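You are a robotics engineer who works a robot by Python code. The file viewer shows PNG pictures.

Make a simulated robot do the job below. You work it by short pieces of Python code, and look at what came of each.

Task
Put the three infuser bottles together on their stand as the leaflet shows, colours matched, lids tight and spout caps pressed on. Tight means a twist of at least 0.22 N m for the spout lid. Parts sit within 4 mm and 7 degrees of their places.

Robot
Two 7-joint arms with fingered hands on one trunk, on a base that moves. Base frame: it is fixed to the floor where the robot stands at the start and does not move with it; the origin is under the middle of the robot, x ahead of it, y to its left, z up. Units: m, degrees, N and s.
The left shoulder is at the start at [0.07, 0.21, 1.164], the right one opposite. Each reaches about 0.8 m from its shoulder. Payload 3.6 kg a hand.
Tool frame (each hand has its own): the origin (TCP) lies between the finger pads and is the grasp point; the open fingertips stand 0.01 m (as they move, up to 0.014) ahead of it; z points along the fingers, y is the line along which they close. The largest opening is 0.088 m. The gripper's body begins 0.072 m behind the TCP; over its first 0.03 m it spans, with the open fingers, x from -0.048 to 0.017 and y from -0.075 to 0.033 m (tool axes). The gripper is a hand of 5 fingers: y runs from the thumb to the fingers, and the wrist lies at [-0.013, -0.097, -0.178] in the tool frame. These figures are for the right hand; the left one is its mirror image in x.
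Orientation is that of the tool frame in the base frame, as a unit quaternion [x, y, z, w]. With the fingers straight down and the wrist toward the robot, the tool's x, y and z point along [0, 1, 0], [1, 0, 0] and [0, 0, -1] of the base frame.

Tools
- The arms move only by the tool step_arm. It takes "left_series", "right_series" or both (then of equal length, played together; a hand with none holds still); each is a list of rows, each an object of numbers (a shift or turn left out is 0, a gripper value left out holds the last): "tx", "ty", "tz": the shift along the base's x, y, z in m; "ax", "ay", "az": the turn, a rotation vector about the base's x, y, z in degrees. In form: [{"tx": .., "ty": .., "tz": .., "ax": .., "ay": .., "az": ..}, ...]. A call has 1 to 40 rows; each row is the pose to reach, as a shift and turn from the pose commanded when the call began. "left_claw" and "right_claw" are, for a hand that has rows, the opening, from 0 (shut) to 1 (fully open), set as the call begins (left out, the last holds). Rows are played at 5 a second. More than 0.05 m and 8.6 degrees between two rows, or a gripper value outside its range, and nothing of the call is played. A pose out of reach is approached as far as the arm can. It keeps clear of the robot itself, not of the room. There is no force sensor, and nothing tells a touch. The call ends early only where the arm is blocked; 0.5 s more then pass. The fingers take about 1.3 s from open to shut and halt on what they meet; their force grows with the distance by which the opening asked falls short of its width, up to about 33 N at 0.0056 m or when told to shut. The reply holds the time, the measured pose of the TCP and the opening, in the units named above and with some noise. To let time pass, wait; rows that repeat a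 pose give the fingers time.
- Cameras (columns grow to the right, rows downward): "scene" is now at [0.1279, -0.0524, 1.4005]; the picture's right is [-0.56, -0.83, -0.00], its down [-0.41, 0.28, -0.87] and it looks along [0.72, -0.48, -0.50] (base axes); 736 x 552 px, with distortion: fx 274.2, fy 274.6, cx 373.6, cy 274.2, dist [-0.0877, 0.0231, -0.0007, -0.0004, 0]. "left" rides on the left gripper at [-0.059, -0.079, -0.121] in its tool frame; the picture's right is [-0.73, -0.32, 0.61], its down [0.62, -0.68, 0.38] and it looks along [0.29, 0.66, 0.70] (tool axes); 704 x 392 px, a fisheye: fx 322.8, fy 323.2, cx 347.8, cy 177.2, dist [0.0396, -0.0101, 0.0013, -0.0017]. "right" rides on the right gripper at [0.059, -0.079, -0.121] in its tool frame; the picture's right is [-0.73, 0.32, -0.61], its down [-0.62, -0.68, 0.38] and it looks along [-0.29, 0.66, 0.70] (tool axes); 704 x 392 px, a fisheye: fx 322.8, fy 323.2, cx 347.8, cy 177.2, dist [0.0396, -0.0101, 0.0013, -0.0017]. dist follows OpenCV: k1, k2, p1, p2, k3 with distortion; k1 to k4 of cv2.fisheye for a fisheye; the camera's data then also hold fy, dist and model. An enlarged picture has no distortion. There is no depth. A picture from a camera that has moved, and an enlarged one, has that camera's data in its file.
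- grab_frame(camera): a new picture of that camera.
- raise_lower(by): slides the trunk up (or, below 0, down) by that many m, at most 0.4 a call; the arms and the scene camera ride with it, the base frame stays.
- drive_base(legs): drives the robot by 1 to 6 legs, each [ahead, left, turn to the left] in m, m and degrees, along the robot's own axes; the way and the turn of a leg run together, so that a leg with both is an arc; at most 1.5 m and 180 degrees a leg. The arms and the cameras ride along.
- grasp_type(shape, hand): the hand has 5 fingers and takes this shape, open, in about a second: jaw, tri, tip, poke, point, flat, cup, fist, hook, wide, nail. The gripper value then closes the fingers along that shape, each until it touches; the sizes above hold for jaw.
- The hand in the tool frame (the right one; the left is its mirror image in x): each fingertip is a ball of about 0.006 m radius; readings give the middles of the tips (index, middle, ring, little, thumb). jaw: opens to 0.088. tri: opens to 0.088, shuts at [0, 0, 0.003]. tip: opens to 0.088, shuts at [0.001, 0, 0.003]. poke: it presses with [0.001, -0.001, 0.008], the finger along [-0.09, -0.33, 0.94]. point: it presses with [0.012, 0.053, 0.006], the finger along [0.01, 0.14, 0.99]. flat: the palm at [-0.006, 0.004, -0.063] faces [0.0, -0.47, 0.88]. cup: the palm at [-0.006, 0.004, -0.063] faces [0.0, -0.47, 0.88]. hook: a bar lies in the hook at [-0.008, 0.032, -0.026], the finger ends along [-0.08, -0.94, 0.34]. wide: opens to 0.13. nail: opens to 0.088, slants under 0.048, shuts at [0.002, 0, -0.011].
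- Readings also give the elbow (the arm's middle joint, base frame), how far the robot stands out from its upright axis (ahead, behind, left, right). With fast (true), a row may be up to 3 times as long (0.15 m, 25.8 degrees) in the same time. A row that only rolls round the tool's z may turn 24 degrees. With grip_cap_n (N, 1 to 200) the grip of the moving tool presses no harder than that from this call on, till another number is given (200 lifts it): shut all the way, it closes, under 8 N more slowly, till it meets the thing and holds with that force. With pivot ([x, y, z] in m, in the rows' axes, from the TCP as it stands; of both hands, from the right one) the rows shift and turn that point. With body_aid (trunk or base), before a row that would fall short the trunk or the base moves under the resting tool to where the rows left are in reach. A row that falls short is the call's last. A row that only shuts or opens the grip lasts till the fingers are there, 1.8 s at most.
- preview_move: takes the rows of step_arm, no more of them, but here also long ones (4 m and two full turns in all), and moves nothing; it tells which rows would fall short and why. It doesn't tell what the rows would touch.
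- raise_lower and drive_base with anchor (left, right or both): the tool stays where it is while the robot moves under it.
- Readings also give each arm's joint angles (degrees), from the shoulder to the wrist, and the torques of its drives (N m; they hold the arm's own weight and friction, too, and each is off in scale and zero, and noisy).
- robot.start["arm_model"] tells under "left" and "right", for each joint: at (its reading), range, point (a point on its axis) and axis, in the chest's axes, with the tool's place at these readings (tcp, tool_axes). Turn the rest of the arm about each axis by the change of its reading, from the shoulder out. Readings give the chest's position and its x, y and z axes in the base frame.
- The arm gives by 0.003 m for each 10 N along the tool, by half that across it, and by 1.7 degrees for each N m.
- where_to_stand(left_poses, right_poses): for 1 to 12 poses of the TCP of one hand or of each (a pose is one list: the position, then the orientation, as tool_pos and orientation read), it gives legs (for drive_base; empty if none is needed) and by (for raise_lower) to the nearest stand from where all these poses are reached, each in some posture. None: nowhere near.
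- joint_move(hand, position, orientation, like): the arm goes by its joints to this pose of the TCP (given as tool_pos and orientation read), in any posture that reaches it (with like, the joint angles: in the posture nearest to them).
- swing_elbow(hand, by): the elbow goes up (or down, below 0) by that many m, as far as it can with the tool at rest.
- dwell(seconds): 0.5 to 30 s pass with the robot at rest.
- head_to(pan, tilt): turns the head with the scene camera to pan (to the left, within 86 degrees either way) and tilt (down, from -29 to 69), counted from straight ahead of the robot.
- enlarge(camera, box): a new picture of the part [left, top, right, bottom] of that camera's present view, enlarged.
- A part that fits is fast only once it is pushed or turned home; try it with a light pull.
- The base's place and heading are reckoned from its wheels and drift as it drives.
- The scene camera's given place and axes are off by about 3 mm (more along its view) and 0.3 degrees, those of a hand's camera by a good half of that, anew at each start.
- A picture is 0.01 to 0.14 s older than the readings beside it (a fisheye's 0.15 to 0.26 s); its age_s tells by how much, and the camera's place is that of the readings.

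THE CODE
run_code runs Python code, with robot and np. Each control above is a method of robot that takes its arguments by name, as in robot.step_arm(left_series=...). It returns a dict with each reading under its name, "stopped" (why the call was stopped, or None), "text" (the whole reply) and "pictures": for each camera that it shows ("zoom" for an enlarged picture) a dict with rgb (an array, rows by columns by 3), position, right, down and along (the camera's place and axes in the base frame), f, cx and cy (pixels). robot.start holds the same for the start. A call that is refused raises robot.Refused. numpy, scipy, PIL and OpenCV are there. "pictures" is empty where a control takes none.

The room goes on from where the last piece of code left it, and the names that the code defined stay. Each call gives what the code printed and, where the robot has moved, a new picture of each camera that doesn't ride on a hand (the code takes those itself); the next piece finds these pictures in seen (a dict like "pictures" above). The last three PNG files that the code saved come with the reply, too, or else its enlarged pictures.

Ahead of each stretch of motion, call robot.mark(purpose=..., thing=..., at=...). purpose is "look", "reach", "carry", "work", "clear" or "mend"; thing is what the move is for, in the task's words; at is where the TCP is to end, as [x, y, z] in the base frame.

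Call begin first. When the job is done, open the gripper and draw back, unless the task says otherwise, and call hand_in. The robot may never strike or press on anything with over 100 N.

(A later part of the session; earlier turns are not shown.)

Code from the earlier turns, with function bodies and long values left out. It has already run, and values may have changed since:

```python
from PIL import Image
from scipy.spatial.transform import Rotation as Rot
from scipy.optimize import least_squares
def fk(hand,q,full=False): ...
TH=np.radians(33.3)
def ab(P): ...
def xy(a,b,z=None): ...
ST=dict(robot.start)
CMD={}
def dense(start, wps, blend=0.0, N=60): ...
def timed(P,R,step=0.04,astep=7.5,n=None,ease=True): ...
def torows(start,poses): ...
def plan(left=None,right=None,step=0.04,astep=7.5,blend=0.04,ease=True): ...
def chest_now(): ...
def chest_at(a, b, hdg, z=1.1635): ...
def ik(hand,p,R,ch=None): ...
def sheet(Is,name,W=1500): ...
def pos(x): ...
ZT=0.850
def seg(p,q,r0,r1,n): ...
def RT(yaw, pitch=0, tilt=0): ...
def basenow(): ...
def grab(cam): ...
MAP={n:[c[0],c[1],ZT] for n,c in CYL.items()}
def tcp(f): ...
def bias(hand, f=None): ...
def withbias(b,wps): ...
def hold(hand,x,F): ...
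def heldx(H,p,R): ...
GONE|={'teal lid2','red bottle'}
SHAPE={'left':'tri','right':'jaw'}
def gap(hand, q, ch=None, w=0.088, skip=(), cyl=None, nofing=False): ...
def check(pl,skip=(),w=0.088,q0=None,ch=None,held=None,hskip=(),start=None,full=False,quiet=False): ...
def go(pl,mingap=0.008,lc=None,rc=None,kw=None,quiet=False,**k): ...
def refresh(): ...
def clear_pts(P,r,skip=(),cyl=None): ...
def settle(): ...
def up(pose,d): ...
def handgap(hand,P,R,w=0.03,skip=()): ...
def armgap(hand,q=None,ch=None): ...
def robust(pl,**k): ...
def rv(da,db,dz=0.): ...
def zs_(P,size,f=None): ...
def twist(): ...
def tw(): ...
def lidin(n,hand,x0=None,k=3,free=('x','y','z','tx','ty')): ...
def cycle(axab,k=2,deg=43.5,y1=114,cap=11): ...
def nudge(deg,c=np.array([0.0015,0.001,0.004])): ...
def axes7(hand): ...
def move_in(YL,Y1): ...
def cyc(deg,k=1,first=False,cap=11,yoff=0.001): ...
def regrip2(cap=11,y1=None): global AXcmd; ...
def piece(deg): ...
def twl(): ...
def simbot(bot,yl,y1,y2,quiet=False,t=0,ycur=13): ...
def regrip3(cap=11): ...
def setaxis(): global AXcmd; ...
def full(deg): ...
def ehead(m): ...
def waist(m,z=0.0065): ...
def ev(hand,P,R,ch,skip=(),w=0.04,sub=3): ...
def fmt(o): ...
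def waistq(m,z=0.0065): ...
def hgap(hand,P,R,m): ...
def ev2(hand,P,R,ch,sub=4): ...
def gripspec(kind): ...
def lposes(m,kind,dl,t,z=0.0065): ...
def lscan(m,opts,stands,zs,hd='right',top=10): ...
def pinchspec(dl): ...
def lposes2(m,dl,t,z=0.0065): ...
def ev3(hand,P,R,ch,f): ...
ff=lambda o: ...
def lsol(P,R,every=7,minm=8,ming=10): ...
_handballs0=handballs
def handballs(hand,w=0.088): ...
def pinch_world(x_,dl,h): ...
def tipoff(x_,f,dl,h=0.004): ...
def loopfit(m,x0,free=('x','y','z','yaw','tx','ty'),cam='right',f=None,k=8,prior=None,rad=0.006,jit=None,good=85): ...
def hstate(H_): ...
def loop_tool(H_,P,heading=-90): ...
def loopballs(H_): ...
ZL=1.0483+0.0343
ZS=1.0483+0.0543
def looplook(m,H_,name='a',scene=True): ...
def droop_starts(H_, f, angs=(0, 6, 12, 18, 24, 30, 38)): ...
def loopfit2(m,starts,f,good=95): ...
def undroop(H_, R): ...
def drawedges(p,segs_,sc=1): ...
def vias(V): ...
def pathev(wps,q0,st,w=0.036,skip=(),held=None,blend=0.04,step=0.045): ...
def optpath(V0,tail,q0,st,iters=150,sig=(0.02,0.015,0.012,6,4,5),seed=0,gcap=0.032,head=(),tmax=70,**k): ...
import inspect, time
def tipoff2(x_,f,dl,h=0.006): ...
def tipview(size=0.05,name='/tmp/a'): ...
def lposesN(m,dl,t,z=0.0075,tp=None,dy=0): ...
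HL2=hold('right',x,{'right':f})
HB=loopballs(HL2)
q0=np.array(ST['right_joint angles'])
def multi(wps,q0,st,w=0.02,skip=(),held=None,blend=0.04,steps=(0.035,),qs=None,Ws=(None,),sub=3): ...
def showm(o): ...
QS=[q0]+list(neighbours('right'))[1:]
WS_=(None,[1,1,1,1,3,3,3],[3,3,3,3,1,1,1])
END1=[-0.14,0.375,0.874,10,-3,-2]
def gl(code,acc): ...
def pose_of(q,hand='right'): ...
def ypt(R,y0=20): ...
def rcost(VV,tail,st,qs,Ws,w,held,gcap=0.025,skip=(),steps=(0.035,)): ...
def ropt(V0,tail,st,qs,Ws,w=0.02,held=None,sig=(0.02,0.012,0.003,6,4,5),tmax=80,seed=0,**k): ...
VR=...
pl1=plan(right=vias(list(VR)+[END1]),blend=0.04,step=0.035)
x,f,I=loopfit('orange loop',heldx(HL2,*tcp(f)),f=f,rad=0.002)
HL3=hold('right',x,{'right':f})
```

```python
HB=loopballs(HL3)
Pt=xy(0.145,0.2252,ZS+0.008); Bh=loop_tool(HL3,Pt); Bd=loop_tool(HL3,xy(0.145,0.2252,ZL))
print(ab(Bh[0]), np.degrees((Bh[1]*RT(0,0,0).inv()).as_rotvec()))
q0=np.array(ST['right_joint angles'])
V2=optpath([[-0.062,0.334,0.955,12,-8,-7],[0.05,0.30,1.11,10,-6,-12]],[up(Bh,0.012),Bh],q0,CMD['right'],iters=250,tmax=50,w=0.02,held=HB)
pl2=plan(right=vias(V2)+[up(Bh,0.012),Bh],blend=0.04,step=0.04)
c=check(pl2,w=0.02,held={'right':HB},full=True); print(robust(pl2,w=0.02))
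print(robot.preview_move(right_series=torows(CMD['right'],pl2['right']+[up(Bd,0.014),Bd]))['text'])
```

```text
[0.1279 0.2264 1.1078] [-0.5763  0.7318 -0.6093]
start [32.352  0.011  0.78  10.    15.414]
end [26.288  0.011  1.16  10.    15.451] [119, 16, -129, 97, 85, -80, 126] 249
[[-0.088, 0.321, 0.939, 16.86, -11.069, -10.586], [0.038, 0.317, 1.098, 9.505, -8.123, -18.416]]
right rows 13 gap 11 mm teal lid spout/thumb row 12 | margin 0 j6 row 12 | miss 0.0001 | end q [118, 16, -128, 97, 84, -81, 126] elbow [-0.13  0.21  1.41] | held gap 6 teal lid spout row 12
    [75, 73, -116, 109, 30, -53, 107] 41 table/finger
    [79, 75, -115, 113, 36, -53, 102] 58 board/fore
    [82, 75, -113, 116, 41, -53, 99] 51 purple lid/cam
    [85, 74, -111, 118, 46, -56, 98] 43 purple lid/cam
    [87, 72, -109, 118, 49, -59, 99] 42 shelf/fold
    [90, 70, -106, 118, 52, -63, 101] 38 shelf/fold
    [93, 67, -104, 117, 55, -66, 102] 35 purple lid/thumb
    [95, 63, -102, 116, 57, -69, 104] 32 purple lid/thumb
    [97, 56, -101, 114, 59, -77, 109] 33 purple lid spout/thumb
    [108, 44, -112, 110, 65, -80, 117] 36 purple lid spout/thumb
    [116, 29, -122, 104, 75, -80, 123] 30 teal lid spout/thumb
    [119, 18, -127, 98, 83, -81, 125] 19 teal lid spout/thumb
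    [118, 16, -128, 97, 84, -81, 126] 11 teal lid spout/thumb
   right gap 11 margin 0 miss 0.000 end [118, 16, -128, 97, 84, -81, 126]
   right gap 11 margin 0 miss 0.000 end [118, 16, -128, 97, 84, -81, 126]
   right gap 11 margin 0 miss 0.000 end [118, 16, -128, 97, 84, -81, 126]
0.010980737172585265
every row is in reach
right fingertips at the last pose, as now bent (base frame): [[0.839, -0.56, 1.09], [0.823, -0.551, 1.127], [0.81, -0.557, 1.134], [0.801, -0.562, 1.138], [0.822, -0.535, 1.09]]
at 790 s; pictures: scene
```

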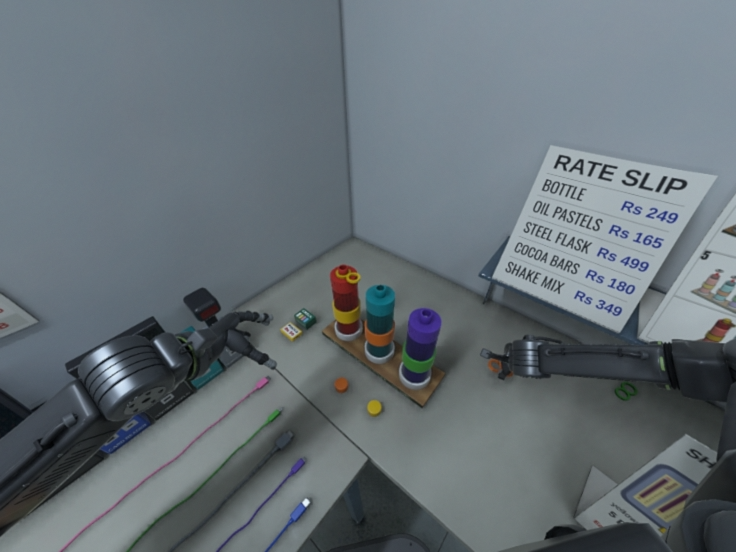

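```python
r=go(pl2,w=0.02,held={'right':HB},mingap=0.005); settle(); twist(); print(ST['right_fingertips'])
x,xs,HL4,f=looplook('orange loop',HL3,'/tmp/a')
```

```text
right rows 13 gap 11 mm teal lid spout/thumb row 12 | margin 0 j6 row 12 | miss 0.0001 | end q [118, 16, -128, 97, 84, -81, 126] elbow [-0.13  0.21  1.41] | held gap 6 teal lid spout row 12
t 793.8 stopped=None
 left p [ 0.7567 -0.3041  1.1217] err(mm) [ 0.1 -0.6  1.7] aerr [-0.1  0.2  0.1] w 0.0867 q [23, 54, -27, 140, 43, -65, 87] elb [0.53 0.06 1.13]
 right p [ 0.8283 -0.5511  1.109 ] err(mm) [-1.3 -1.4  1.2] aerr [ 0.2 -0.1  0. ] w 0.0174 q [119, 16, -129, 98, 84, -80, 126] elb [ 0.6  -0.68  1.42]
NOTE ["right joints allow a turn about the tool's z of: [30.0, -170.0]"]
 left err [ 0.1 -0.5  1.7] aerr [-0.08  0.15  0.06] wrist [-0.31, 0.64, -0.01] | right err [-1.2 -1.5  1.3] aerr [ 0.16 -0.14  0.02] wrist [-0.29, -0.22, -0.08] |
[[0.0014, 0.0127, -0.0109], [-0.007, -0.0019, -0.0476], [-0.0206, -0.0043, -0.054], [-0.0308, -0.005, -0.0584], [0.003, -0.0165, -0.0109]]
  right orange loop [0.1443 0.2276 1.1129] eye heading -93.2 lean [-5.9 -4.7] in 97/103 {'x': 0.02, 'y': 0.12, 'z': 0.16, 'yaw': 2.13, 'tx': 2.14, 'ty': 2.56}
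  tips in the loop frame (along, left, up): [[15.0, 13.7, 9.1], [14.8, -15.3, 8.4]] c [18.2 -0.6 -4.4] ax [-0.145  0.015 -0.989] e [-0.999 -0.044  0.015]
  right teal lid room [0.1449 0.2256 1.0485] grip point in tool [19.4 -2.6 35. ] lean [0. 0.] in 89/134
  spout minus ring (a,b) [ 0.6 -2. ], ring over the lid top 30.1
at 794 s; pictures: scene, a.png
```

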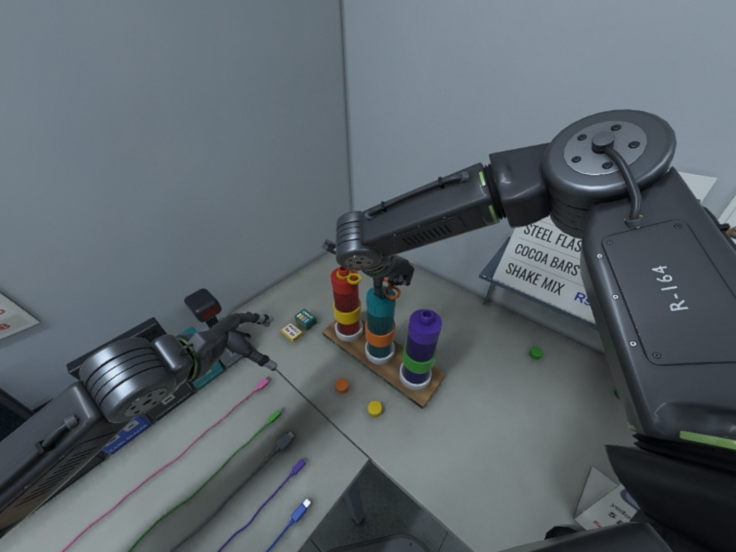

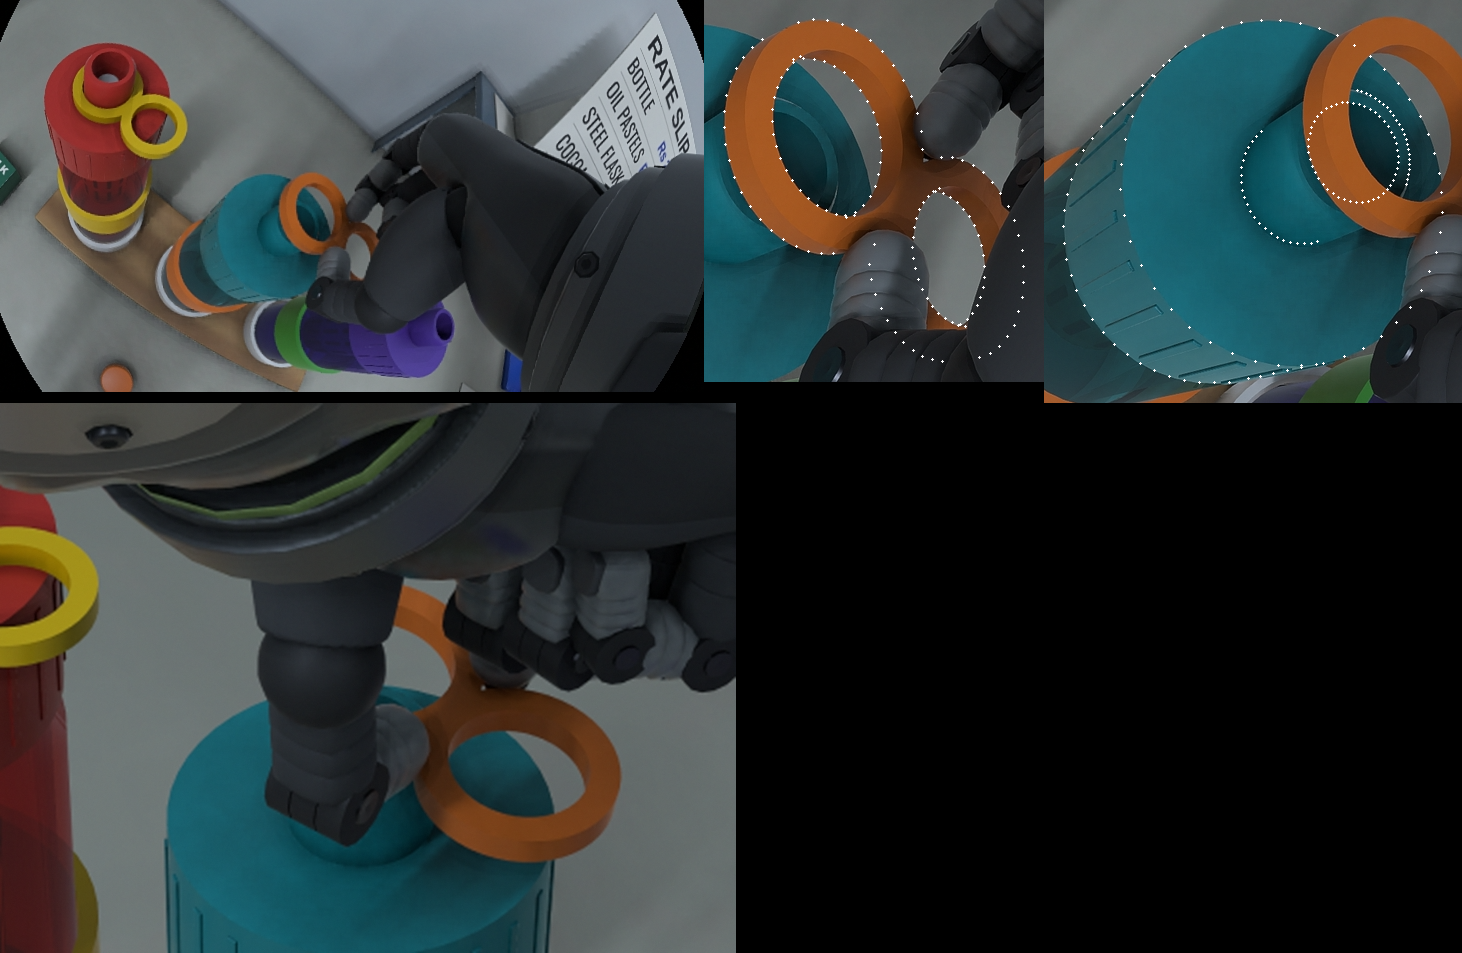

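```python
b=bias('right',f); S=pos(xs)+[0,0,0.0343+0.020]
pF,RF=loop_tool(HL4,S); p,R=tcp(f); rvv=(RF*R.inv()).as_rotvec(); print(np.degrees(rvv))
Rn=Rot.from_rotvec(rvv*[0.6,0.6,1])*R
def ringpose(H_,P,R): return np.array(P)-R.apply(H_['c']),R
w1=withbias(b,[ringpose(HL4,S+[0,0,0.005],Rn),ringpose(HL4,S+[0,0,0.0015],Rn),ringpose(HL4,S+[0,0,0.0015],Rn)])
print(robot.preview_move(right_series=torows(CMD['right'],w1+withbias(b,[ringpose(HL4,S+[0,0,-0.019],Rn)])))['text'][:200])
r=go({'right':w1},w=0.02,skip=('teal lid','disc2')); twist(); print(ST['right_fingertips'])
x,xs,HL5,f=looplook('orange loop',HL4,'/tmp/a')
```

```text
[-4.8817  5.7048  3.2361]
every row is in reach
right fingertips at the last pose, as now bent (base frame): [[0.839, -0.558, 1.09], [0.825, -0.547, 1.128], [0.814, -0.554, 1.135], [0.805, -0.559, 1.14], [0.823, -0.533, 1.09]]
right rows 3 gap 24 mm teal lid spout/fold row 1 | margin 1 j6 row 0 | miss 0.0000 | end q [118, 14, -130, 95, 85, -80, 121] elbow [-0.12  0.2   1.42]
t 795.2 stopped=None
 left p [ 0.7566 -0.3043  1.1217] err(mm) [ 0.  -0.8  1.7] aerr [-0.1  0.2  0.1] w 0.0867 q [23, 54, -27, 140, 43, -65, 87] elb [0.53 0.06 1.13]
 right p [ 0.8281 -0.549   1.1024] err(mm) [-1.3 -0.3  1.7] aerr [-0.2  0.   0.1] w 0.0174 q [120, 12, -132, 96, 87, -78, 121] elb [ 0.61 -0.66  1.42]
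NOTE ["right joints allow a turn about the tool's z of: [30.0, -160.0]"]
 left err [ 0.  -0.8  1.7] aerr [-0.08  0.15  0.06] wrist [-0.27, 0.59, -0.03] | right err [-1.3 -0.3  1.7] aerr [-0.19  0.03  0.09] wrist [-0.32, -0.2, -0.05] |
[[0.0015, 0.0144, -0.0108], [-0.007, -0.0019, -0.0476], [-0.0206, -0.0043, -0.054], [-0.0308, -0.005, -0.0584], [0.0024, -0.0165, -0.012]]
  right orange loop [0.1455 0.2237 1.1042] eye heading -90.0 lean [-2.4 -1.7] in 93/101 {'x': 0.02, 'y': 0.13, 'z': 0.15, 'yaw': 2.09, 'tx': 2.15, 'ty': 2.57}
  tips in the loop frame (along, left, up): [[14.9, 15.6, 9.0], [15.3, -15.3, 9.7]] c [18.3 -0.6 -4.4] ax [-0.146  0.011 -0.989] e [-0.994 -0.047  0.095]
  right teal lid room [0.1439 0.2243 1.0482] grip point in tool [19.7 -0.5 26.6] lean [0. 0.] in 82/118
  spout minus ring (a,b) [-1.5  0.5], ring over the lid top 21.7
at 795 s; pictures: scene, a.png
```

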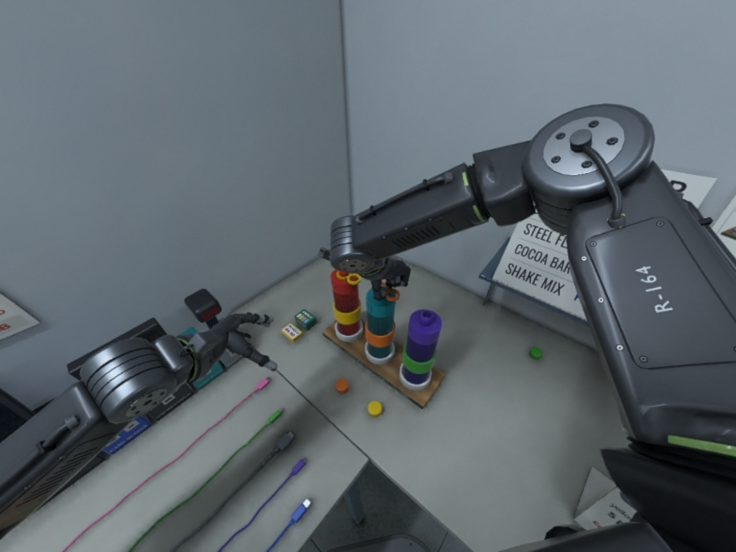

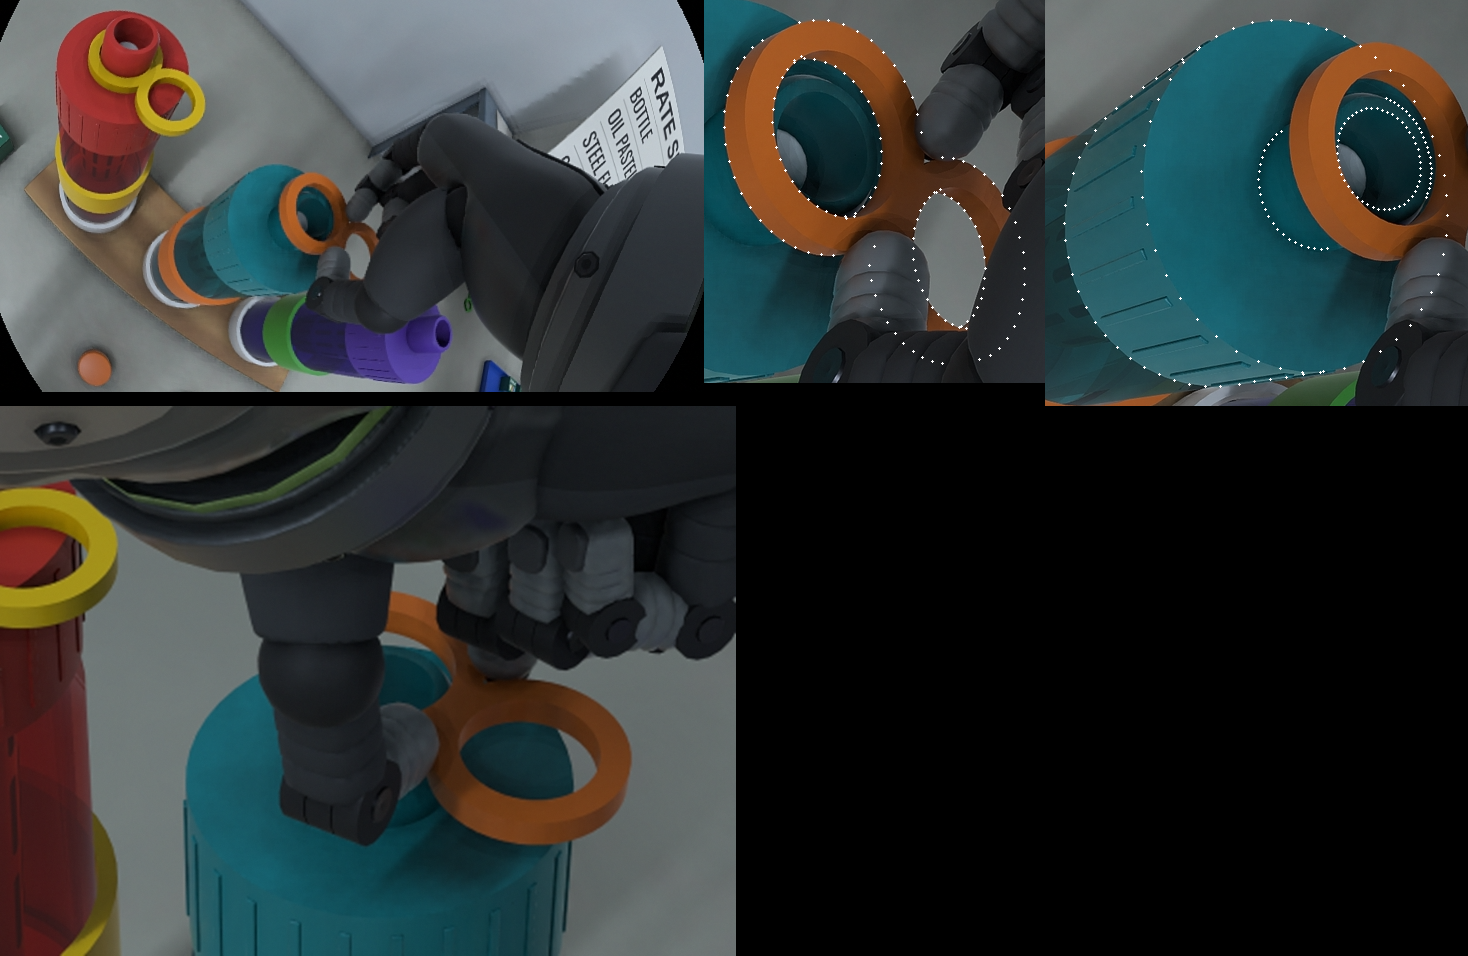

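```python
dd=(pos(xs)-pos(x))*[0.9,0.9,0]; p,R=CMD['right']
r=go({'right':[(p+dd,R),(p+dd+[0,0,-0.002],R),(p+dd+[0,0,-0.005],R),(p+dd+[0,0,-0.005],R)]},w=0.02,skip=('teal lid','disc2')); twist(); print(ST['right_fingertips'])
x,xs,HL6,f=looplook('orange loop',HL5,'/tmp/a')
```

```text
right rows 4 gap 20 mm teal lid spout/fold row 2 | margin 3 j6 row 0 | miss 0.0000 | end q [119, 12, -132, 95, 87, -78, 121] elbow [-0.12  0.2   1.42]
t 796.1 stopped=None
 left p [ 0.7568 -0.304   1.1217] err(mm) [ 0.2 -0.5  1.7] aerr [-0.1  0.2  0.1] w 0.0867 q [23, 54, -27, 140, 43, -65, 87] elb [0.53 0.06 1.13]
 right p [ 0.8292 -0.5513  1.0963] err(mm) [ 0.7 -1.5  0.6] aerr [-0.3 -0.   0.1] w 0.0177 q [119, 12, -132, 96, 86, -78, 122] elb [ 0.61 -0.66  1.42]
NOTE ["right joints allow a turn about the tool's z of: [30.0, -160.0]"]
 left err [ 0.2 -0.5  1.7] aerr [-0.08  0.15  0.06] wrist [-0.3, 0.65, -0.01] | right err [ 0.7 -1.5  0.6] aerr [-0.3  -0.01  0.1 ] wrist [-0.34, -0.14, -0.03] |
[[0.0015, 0.0144, -0.0108], [-0.007, -0.0019, -0.0476], [-0.0206, -0.0043, -0.054], [-0.0308, -0.005, -0.0584], [0.0024, -0.0165, -0.012]]
  right orange loop [0.1438 0.225  1.0986] eye heading -87.9 lean [-1.4 -3. ] in 93/100 {'x': 0.02, 'y': 0.14, 'z': 0.16, 'yaw': 2.16, 'tx': 2.07, 'ty': 2.59}
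  tips in the loop frame (along, left, up): [[15.0, 15.2, 9.1], [14.3, -15.7, 8.9]] c [17.8 -1.  -4.6] ax [-0.145  0.042 -0.988] e [-0.995 -0.01   0.096]
  right teal lid room [0.1441 0.2248 1.046 ] grip point in tool [20.8 -1.5 22.8] lean [0. 0.] in 111/136
  spout minus ring (a,b) [ 0.3 -0.1], ring over the lid top 18.3
at 796 s; pictures: scene, a.png
```

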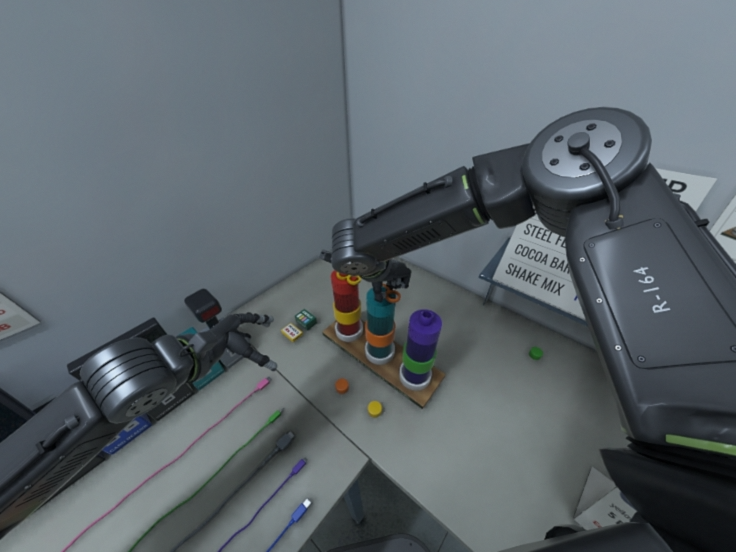

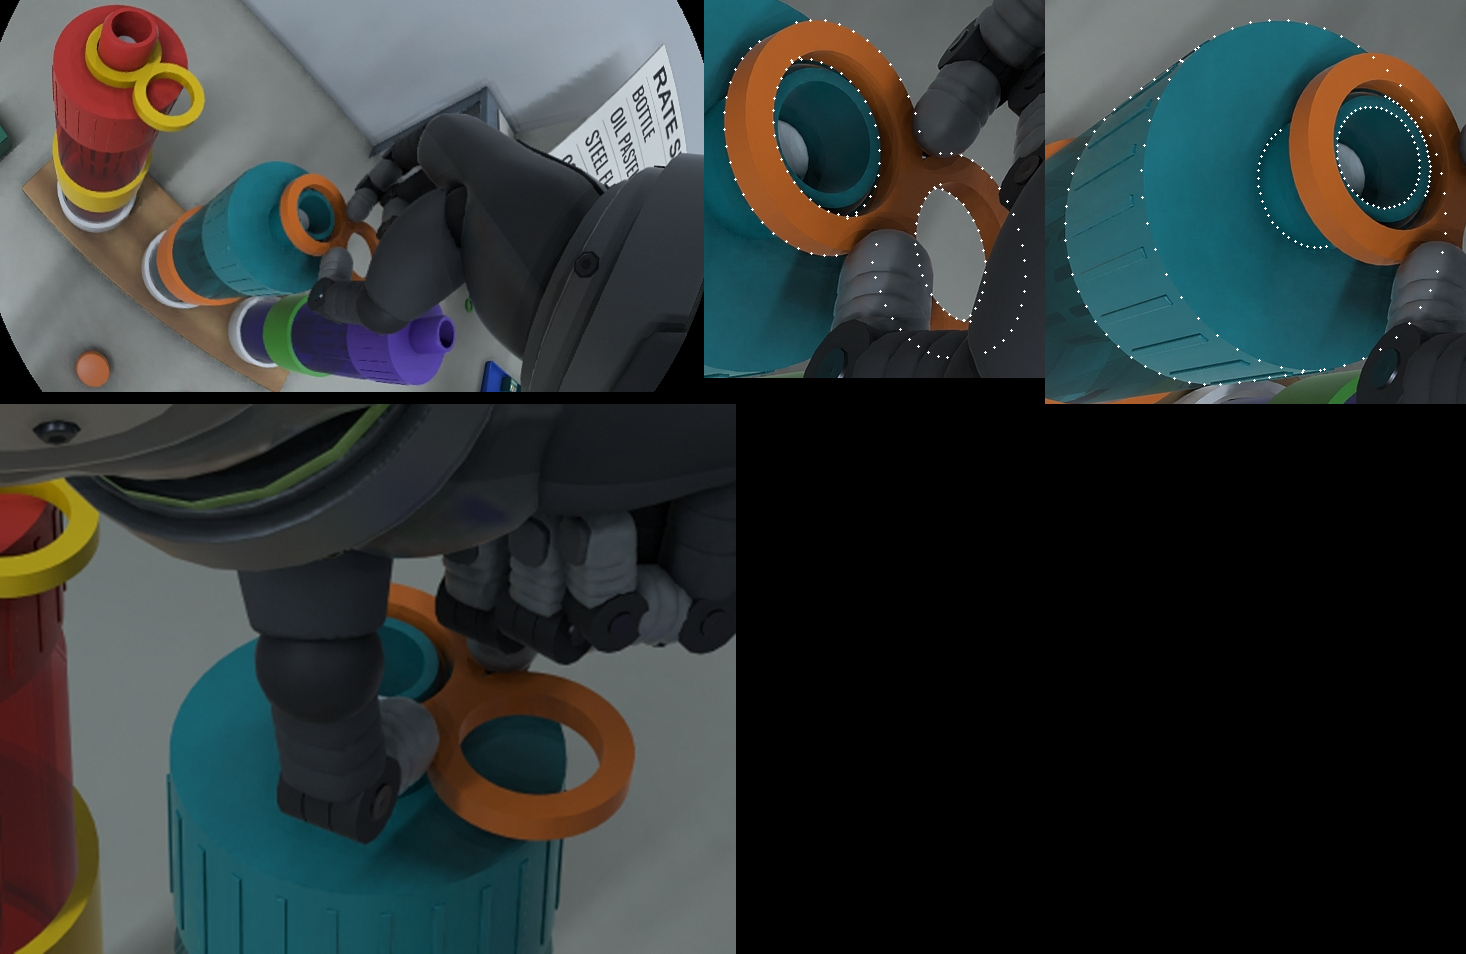

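```python
p,R=CMD['right']; cW=p+R.apply(HL6['c']); ps=[]
for k,dz in enumerate((0.004,0.008,0.012,0.015,0.015)):
    Rk=Rot.from_euler('z',-1.5*min(1,(k+1)/3),degrees=True)*R; ps.append((cW+[0,0,-dz]-Rk.apply(HL6['c']),Rk))
r=go({'right':ps},w=0.02,skip=('teal lid','disc2','teal basket'),mingap=0.004); twist(); print(ST['right_fingertips'])
x,xs,HL7,f=looplook('orange loop',HL6,'/tmp/a')
```

```text
right rows 5 gap 7 mm teal lid spout/fold row 3 | margin 3 j6 row 0 | miss 0.0000 | end q [117, 12, -133, 94, 86, -78, 123] elbow [-0.11  0.2   1.41]
t 797.3 stopped=None
 left p [ 0.7566 -0.3039  1.1217] err(mm) [ 0.  -0.4  1.7] aerr [-0.1  0.2  0.1] w 0.0867 q [23, 54, -27, 140, 43, -65, 87] elb [0.53 0.06 1.13]
 right p [ 0.8284 -0.55    1.0808] err(mm) [ 0.2 -0.5  0.1] aerr [-0.2  0.2 -0.2] w 0.0177 q [117, 11, -133, 94, 86, -78, 124] elb [ 0.61 -0.65  1.41]
NOTE ["right joints allow a turn about the tool's z of: [30.0, -170.0]"]
 left err [ 0.  -0.4  1.7] aerr [-0.08  0.15  0.06] wrist [-0.32, 0.72, -0.05] | right err [ 0.2 -0.5  0.1] aerr [-0.21  0.23 -0.22] wrist [-0.26, -0.15, -0.09] |
[[0.0015, 0.0144, -0.0108], [-0.007, -0.0019, -0.0476], [-0.0206, -0.0043, -0.054], [-0.0308, -0.005, -0.0584], [0.0024, -0.0165, -0.012]]
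  right orange loop [0.1441 0.2253 1.0844] eye heading -89.4 lean [-1.5 -3.2] in 71/75 {'x': 0.03, 'y': 0.15, 'z': 0.17, 'yaw': 2.35, 'tx': 2.76, 'ty': 3.09}
  tips in the loop frame (along, left, up): [[15.1, 15.2, 9.1], [14.4, -15.7, 8.7]] c [17.9 -1.  -4.8] ax [-0.149  0.045 -0.988] e [-0.995 -0.009  0.097]
  right teal lid room [0.1447 0.2256 1.0467] grip point in tool [19.6 -0.9  7.7] lean [0. 0.] in 103/122
  spout minus ring (a,b) [0.6 0.3], ring over the lid top 3.3
at 797 s; pictures: scene, a.png
```

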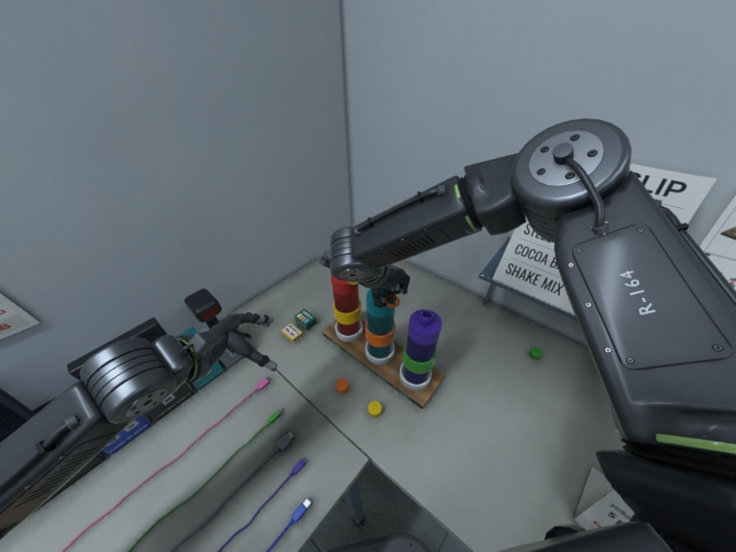

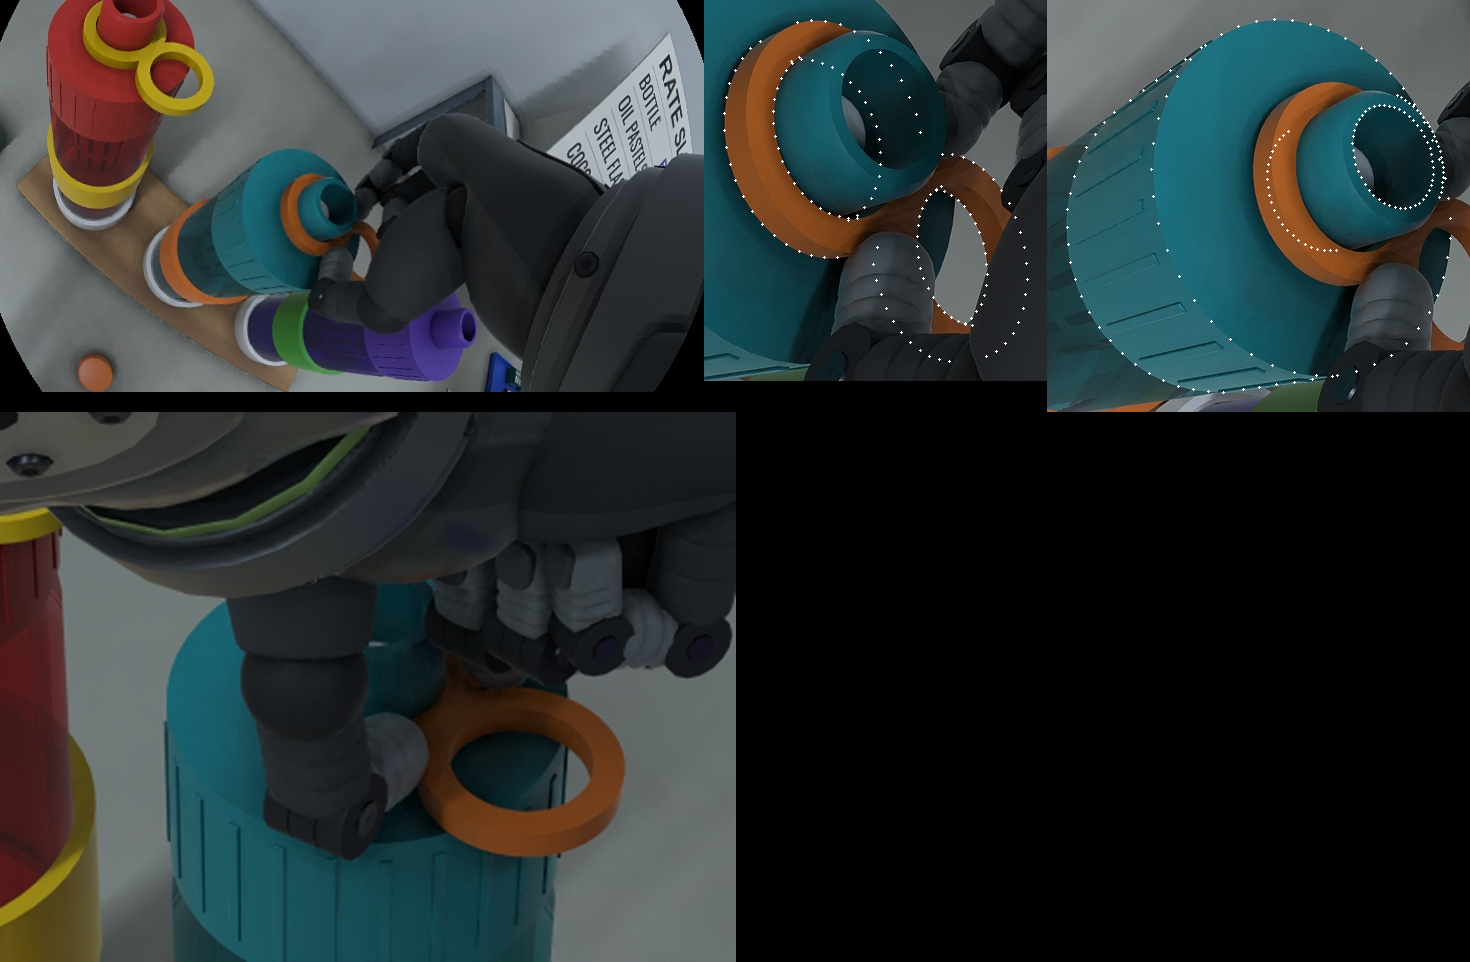

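```python
p,R=CMD['right']
r=go({'right':[(p+[0,0,-0.0015],R)]},w=0.02,skip=('teal lid','disc2','teal basket'),mingap=0.003); twist()
p,R=CMD['right']
robot.mark(purpose='clear',thing='orange loop',at=[float(v) for v in p+[0,0,0.04]])
r=go({'right':[(p,R)]*2+[(p+[0,0,z_]+rv(-z_*0.15,0),R) for z_ in(0.006,0.018,0.032,0.04)]},rc=0.40,w=0.036,skip=('teal lid','disc2','teal basket'),mingap=0.003); twist()
f=grab('right'); x0=dict(x=xy(0.145,0.2252)[0],y=xy(0.145,0.2252)[1],z=ZL,yaw=TH-np.pi)
x,f,I=loopfit('orange loop',x0,f=f,rad=0.002,good=70); xs,_,I2,_=lidin('teal lid','right',free=('x','y','z')); print('ring over the lid top %.1f'%((x['z']-xs['z']-0.0343)*1000))
sheet([Image.fromarray(f['rgb']),I,I2,zs_(pos(x),0.09)],'/tmp/a')
```

```text
right rows 1 gap 5 mm teal lid spout/fold row 0 | margin 3 j6 row 0 | miss 0.0000 | end q [117, 12, -133, 94, 86, -78, 123] elbow [-0.11  0.2   1.41]
t 797.6 stopped=None
 left p [ 0.7565 -0.304   1.1218] err(mm) [-0.1 -0.5  1.8] aerr [-0.1  0.   0.1] w 0.0867 q [23, 54, -27, 140, 43, -65, 87] elb [0.53 0.06 1.13]
 right p [ 0.828  -0.5493  1.0802] err(mm) [-0.2  0.2  1. ] aerr [-0.2 -0.  -0.1] w 0.0179 q [117, 11, -133, 94, 86, -78, 124] elb [ 0.61 -0.65  1.41]
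NOTE ["right joints allow a turn about the tool's z of: [30.0, -170.0]"]
 left err [-0.1 -0.5  1.8] aerr [-0.08  0.    0.12] wrist [-0.32, 0.66, -0.01] | right err [-0.2  0.2  1. ] aerr [-0.25 -0.02 -0.07] wrist [-0.19, 0.02, -0.04] |
right rows 6 gap 6 mm teal lid spout/fold row 0 | margin 1 j6 row 5 | miss 0.0001 | end q [122, 14, -131, 96, 89, -80, 121] elbow [-0.13  0.2   1.43]
t 800.2 stopped=None
 left p [ 0.7566 -0.3039  1.1217] err(mm) [ 0.  -0.4  1.7] aerr [-0.1  0.2  0.1] w 0.0867 q [23, 54, -27, 140, 43, -65, 87] elb [0.53 0.06 1.13]
 right p [ 0.8227 -0.5545  1.1185] err(mm) [-0.5 -1.8 -0.7] aerr [-0.2  0.1 -0.1] w 0.0353 q [123, 13, -133, 96, 90, -79, 121] elb [ 0.6  -0.66  1.44]
NOTE ["right joints allow a turn about the tool's z of: [20.0, -160.0]"]
 left err [ 0.  -0.4  1.7] aerr [-0.08  0.15  0.06] wrist [-0.28, 0.64, -0.02] | right err [-0.5 -1.8 -0.7] aerr [-0.17  0.12 -0.08] wrist [-0.22, -0.29, -0.11] |
  right orange loop [0.1444 0.2228 1.0841] eye heading -88.6 lean [-0.   0.2] in 104/106 {'x': 0.02, 'y': 0.11, 'z': 0.18, 'yaw': 1.7, 'tx': 3.24, 'ty': 3.0}
  right teal lid room [0.1441 0.2231 1.05  ] grip point in tool [28.6 -2.9 40.5] lean [0. 0.] in 132/149
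ring over the lid top -0.2
at 800 s; pictures: scene, a.png
```

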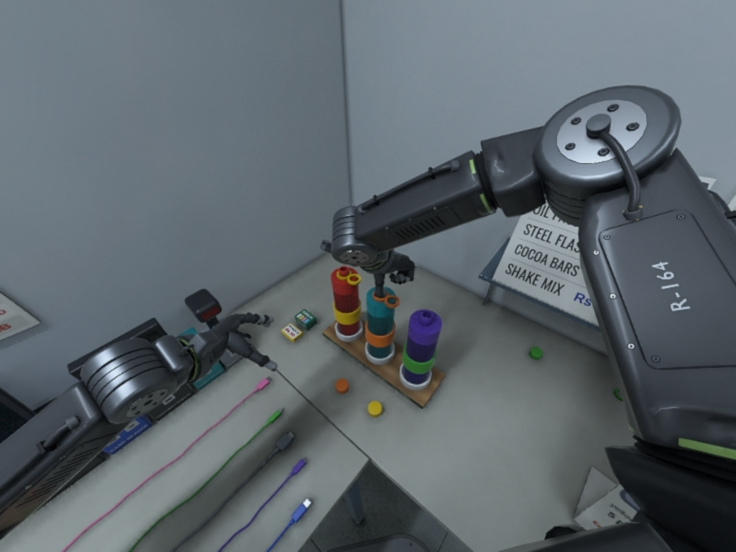

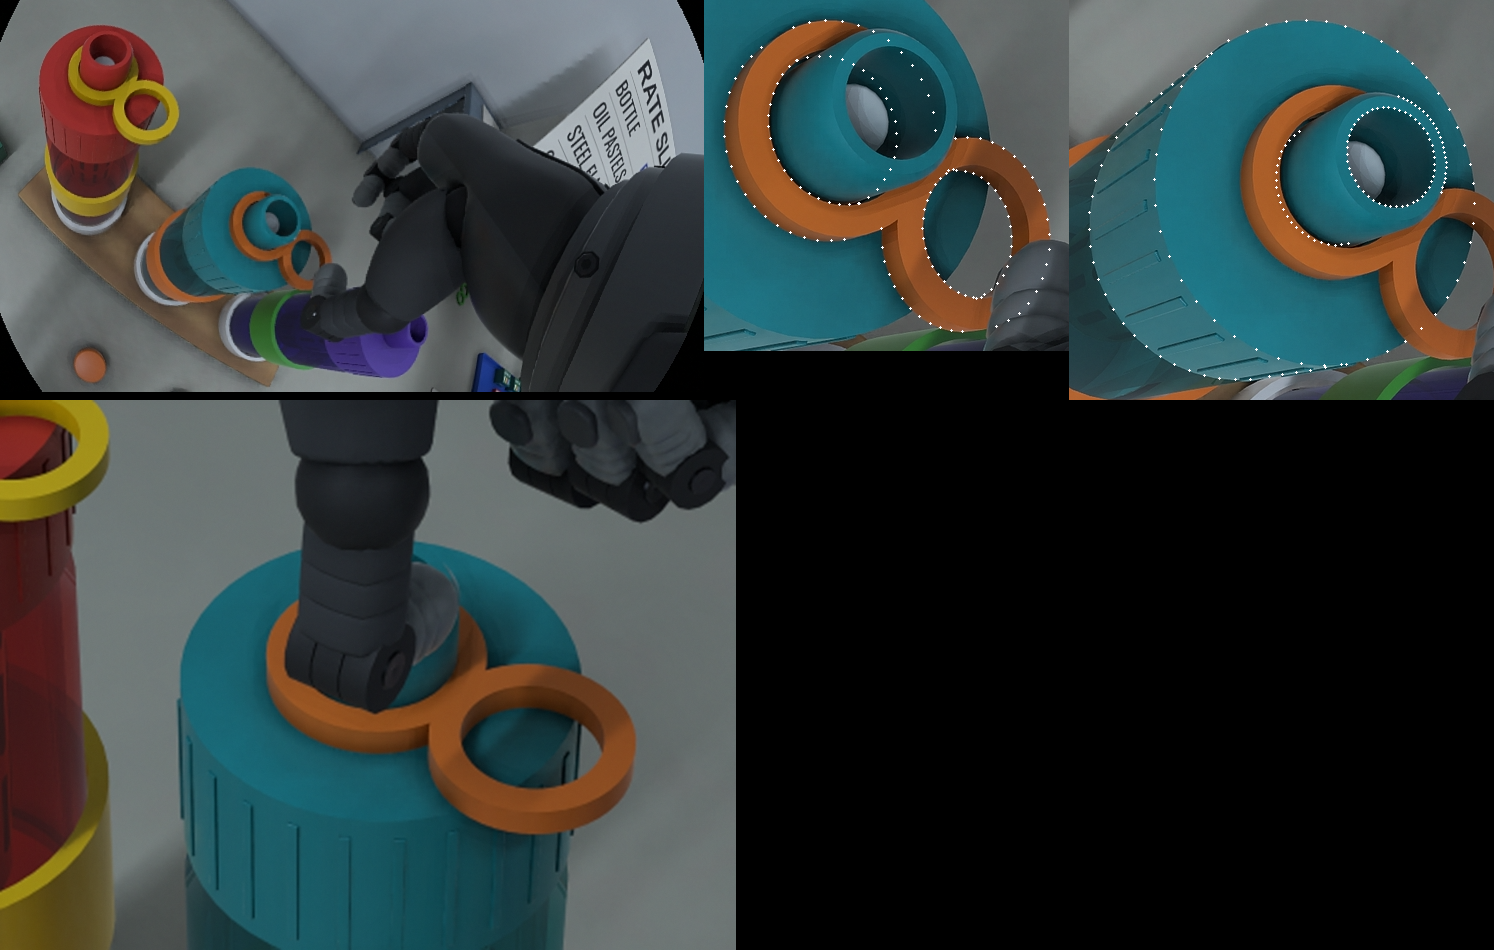

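```python
GONE.discard('orange loop'); MAP['orange loop']=[0.145,0.2252,1.0826,x['yaw']-TH]; refresh()
cp_,cR_=chest_now()
for t in(0,4,-4):
    A,B2,w=lposesN('green loop',90,t); s=''
    for dz in(-0.05,0,0.05):
        for Pz in(up(B2,0.03),B2):
            sol,d_=ik('right',*Pz,(cp_+[0,0,dz],cR_)); q_=sol[(sol[:,0]>60)&(sol[:,2]<-60)] if len(sol) else []; s+=' %.0f'%(q_[:,7].max() if len(q_) else -9)
        s+=' |'
    print('tilt',t,'place margins',s)
A,B2,w=lposesN('green loop',90,0); lsol(*B2,every=3,minm=0,ming=0)
```

```text
tilt 0 place margins  5 6 | 6 6 | 6 5 |
tilt 4 place margins  5 6 | 6 5 | 5 5 |
tilt -4 place margins  6 6 | 6 6 | 6 6 |
     [131, 24, -145, 124, 77, -69, 142] m2 elbow [-0.19  0.22  1.46] (135, 'purple lid spout')
     [126, 30, -138, 124, 73, -77, 140] m4 elbow [-0.2   0.24  1.44] (135, 'purple lid spout')
     [129, 26, -143, 124, -104, 72, -39] m4 elbow [-0.19  0.23  1.45] (135, 'purple lid spout')
     [123, 32, -136, 124, -108, 79, -41] m2 elbow [-0.21  0.25  1.42] (135, 'purple lid spout')
at 800 s; pictures: none, as the robot has not moved
```

```python
A,B3,w=lposesN('green loop',-90,0); print('yaw 180'); lsol(*B3,every=4,minm=6,ming=10); print(handgap('right',*B3,0.02))
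print(basenow())
a0,b0,h0=-0.2165,-0.218,49.6
for da,db,dh,dz in((0,0,0,0),(0,-0.05,0,0),(0,-0.1,0,0),(-0.05,0,0,0),(-0.1,0,0,0),(0,0,-10,0),(0,0,-20,0),(0,0,10,0),(0,0,0,-0.1),(0,0,0,0.1)):
    c0=chest_at(a0,b0,h0,1.286); c1=chest_at(a0+da,b0+db,h0+dh,1.286+dz); Rd=c1[1]@c0[1].T; ch=(c1[0]+Rd@(cp_-c0[0]),Rd@cR_)
    sol,d_=ik('right',*B2,ch); q_=sol[(sol[:,0]>40)&(sol[:,2]<-60)&(sol[:,4]>0)] if len(sol) else []
    print(da,db,dh,dz,np.round(q_[np.argmax(q_[:,7])][:8]).astype(int).tolist() if len(q_) else None)
```

```text
yaw 180
     [118, 37, -141, 88, 156, -70, -113] m6 elbow [-0.23  0.27  1.39] (118, 'signs1')
     [110, 43, -127, 88, 145, -74, -106] m7 elbow [-0.24  0.28  1.36] (116, 'signs1')
     [112, 42, -130, 88, -32, 73, 72] m8 elbow [-0.24  0.28  1.37] (117, 'signs1')
(-8.090221639457836e-05, 'purple lid spout', np.str_('fold'))
(np.float64(-0.2165), np.float64(-0.2181), np.float64(49.64))
0 0 0 0 [127, 28, -141, 124, 74, -74, 141, 6]
0 -0.05 0 0 [126, 35, -141, 119, 71, -74, 131, 6]
0 -0.1 0 0 [123, 40, -140, 111, 69, -72, 122, 7]
-0.05 0 0 0 [124, 21, -138, 114, 79, -73, 137, 8]
-0.1 0 0 0 [122, 13, -138, 102, 85, -71, 132, 9]
0 0 -10 0 [125, 14, -137, 115, 79, -69, 136, 10]
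0 0 -20 0 [123, 3, -132, 106, 81, -67, 130, 14]
0 0 10 0 None
0 0 0 -0.1 [145, 27, -141, 123, 91, -73, 127, 6]
0 0 0 0.1 [110, 26, -142, 118, 60, -74, 149, 5]
at 800 s; pictures: none, as the robot has not moved
```

```python
_handballs1=handballs
POKE=np.array([0.0015,0.001,0.0024])
def handballs(hand,w=0.088):
    if SHAPE[hand]!='poke': return _handballs1(hand,w)
    B,N=_handballs0(hand,0.0); N=list(N); k=[i for i,n_ in enumerate(N) if n_ not in('finger','thumb')]
    a=np.vstack([seg(POKE,(0.006,0.022,-0.04),0.0062,0.010,5),seg((0.006,0.022,-0.04),(0.006,0.02,-0.08),0.011,0.012,4)])
    b=np.vstack([seg(PTH,(0,-0.034,-0.04),0.008,0.012,4),seg((0,-0.034,-0.04),(0,-0.05,-0.1),0.013,0.022,5)])
    return np.vstack([a,b,B[k]]),['finger']*len(a)+['tuck']*len(b)+[N[i] for i in k]
PTH=np.array([0,-0.015,-0.025]); SHAPE['right']='poke'
def pokepose(a,b,z,yaw,pitch,tilt): R=RT(yaw,pitch,tilt); return xy(a,b,z)-R.apply(POKE),R
ga,gb=MAP['green loop'][:2]; res=[]; t0=time.time()
for yaw in range(-10,101,15):
  for pitch in(0,12,24):
    for tilt in(0,15,30,45):
        P_=pokepose(ga,gb,ZT+0.02,yaw,pitch,tilt); hg=handgap('right',*pokepose(ga,gb,ZT+0.0075,yaw,pitch,tilt),0.02)
        if hg[0]<0.004: continue
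        sol,d_=ik('right',*P_)
        if not len(sol): continue
        sol=sol[(sol[:,7]>12)&(sol[:,2]<-30)&(np.abs(sol[:,4]-30)<75)]; o=[]
        for s in sol[::3]:
            g=gap('right',s[:7],None,0.02,('green loop','table')); ag=armgap('right',s[:7]); o.append((ag[0],g,s))
        if o:
            ag,g,s=max(o,key=lambda o:min(o[0],40)+0.2*o[2][7]); res.append((ag,yaw,pitch,tilt,hg,g,s))
print(time.time()-t0)
for ag,yaw,pitch,tilt,hg,g,s in sorted(res,key=lambda r:-min(r[0],r[5][0]*1000+10))[:30]: print(yaw,pitch,tilt,'arm',ag,'hand %.0f %s/%s'%(hg[0]*1000,hg[1],hg[2]),'all %.0f %s/%s'%(g[0]*1000,g[1],g[2]),np.round(s[:8]).astype(int).tolist())
```

```text
2.4798872470855713
20 24 30 arm 26 hand 11 green loop eye/tuck all 26 green loop eye/tuck [60, 83, -130, 72, -38, -42, 139, 17]
35 12 45 arm 24 hand 12 green loop eye/tuck all 24 board/fore [22, 84, -84, 73, -34, -36, 108, 45]
-10 24 0 arm 23 hand 13 green loop eye/tuck all 23 board/fore [10, 84, -69, 74, -14, -40, 148, 24]
5 24 15 arm 23 hand 13 green loop eye/tuck all 23 board/fore [5, 84, -65, 73, -25, -37, 137, 35]
5 24 30 arm 22 hand 11 green loop eye/tuck all 22 board/fore [32, 82, -92, 75, -14, -47, 117, 34]
20 12 45 arm 20 hand 12 green loop eye/tuck all 20 shelf/fore [38, 82, -97, 75, -9, -45, 93, 36]
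-10 24 15 arm 19 hand 13 green loop eye/tuck all 19 shelf/fore [26, 82, -82, 75, -2, -47, 124, 34]
65 12 45 arm 18 hand 14 green loop/tuck all 18 board/fore [-3, 81, -62, 56, 74, 38, -20, 43]
50 24 30 arm 17 hand 13 green loop/tuck all 17 board/fore [10, 79, -79, 49, 76, 45, 2, 36]
-10 24 30 arm 16 hand 11 green loop eye/tuck all 16 shelf/fore [44, 78, -101, 73, 5, -56, 109, 25]
20 24 0 arm 16 hand 14 green loop eye/tuck all 16 shelf/fore [3, 83, -69, 59, 97, 32, 21, 49]
35 24 15 arm 15 hand 14 green loop/tuck all 15 shelf/fore [-2, 82, -62, 55, 82, 34, 13, 47]
50 0 45 arm 15 hand 15 green loop eye/tuck all 15 shelf/fore [-10, 85, -46, 73, -33, -24, 94, 56]
35 0 45 arm 14 hand 15 green loop eye/tuck all 14 shelf/fore [-7, 81, -41, 74, -4, -35, 69, 46]
35 24 30 arm 14 hand 12 green loop eye/tuck all 14 board/fore [-12, 82, -51, 64, 104, 34, -24, 47]
5 12 45 arm 13 hand 12 green loop eye/tuck all 13 shelf/fore [26, 77, -74, 71, 6, -55, 79, 26]
65 0 45 arm 11 hand 15 green loop eye/tuck all 11 shelf/fore [-1, 86, -61, 66, 99, 24, -45, 57]
20 12 30 arm 8 hand 16 green loop eye/tuck all 8 shelf/fore [0, 85, -54, 73, -13, -29, 102, 52]
20 0 45 arm 7 hand 15 green loop eye/tuck all 7 shelf/fore [-1, 75, -38, 72, 9, -48, 57, 33]
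35 24 0 arm 6 hand 14 green loop/tuck all 6 shelf/fore [8, 77, -74, 41, 61, 42, 49, 39]
5 12 30 arm 5 hand 16 green loop eye/tuck all 5 shelf/fore [3, 81, -50, 73, 7, -42, 87, 39]
80 12 45 arm 5 hand 11 tray/cam all 5 board/fore [24, 74, -102, 33, 65, 58, -4, 23]
80 0 45 arm 4 hand 16 green loop/tuck all 4 shelf/fore [-7, 82, -53, 55, 56, 32, -14, 49]
50 24 15 arm 3 hand 14 green loop/tuck all 3 board/fore [16, 74, -86, 33, 59, 51, 35, 30]
-10 12 45 arm 2 hand 12 green loop eye/tuck all 2 shelf/fore [31, 71, -72, 63, 17, -65, 74, 16]
50 12 30 arm 2 hand 16 green loop/tuck all 2 shelf/fore [8, 85, -72, 60, 80, 26, -6, 55]
65 12 30 arm -2 hand 16 green loop/tuck all -2 shelf/fore [-13, 76, -36, 45, 28, 36, 25, 43]
-10 12 30 arm -4 hand 16 green loop eye/tuck all -4 shelf/fore [8, 75, -45, 69, 16, -55, 80, 26]
95 0 45 arm -4 hand 16 green loop/tuck all -4 shelf/fore [-1, 73, -48, 34, 20, 50, 4, 31]
5 0 45 arm -6 hand 15 green loop eye/tuck all -6 board/fore [13, 70, -44, 65, 16, -60, 55, 21]
at 800 s; pictures: none, as the robot has not moved
```

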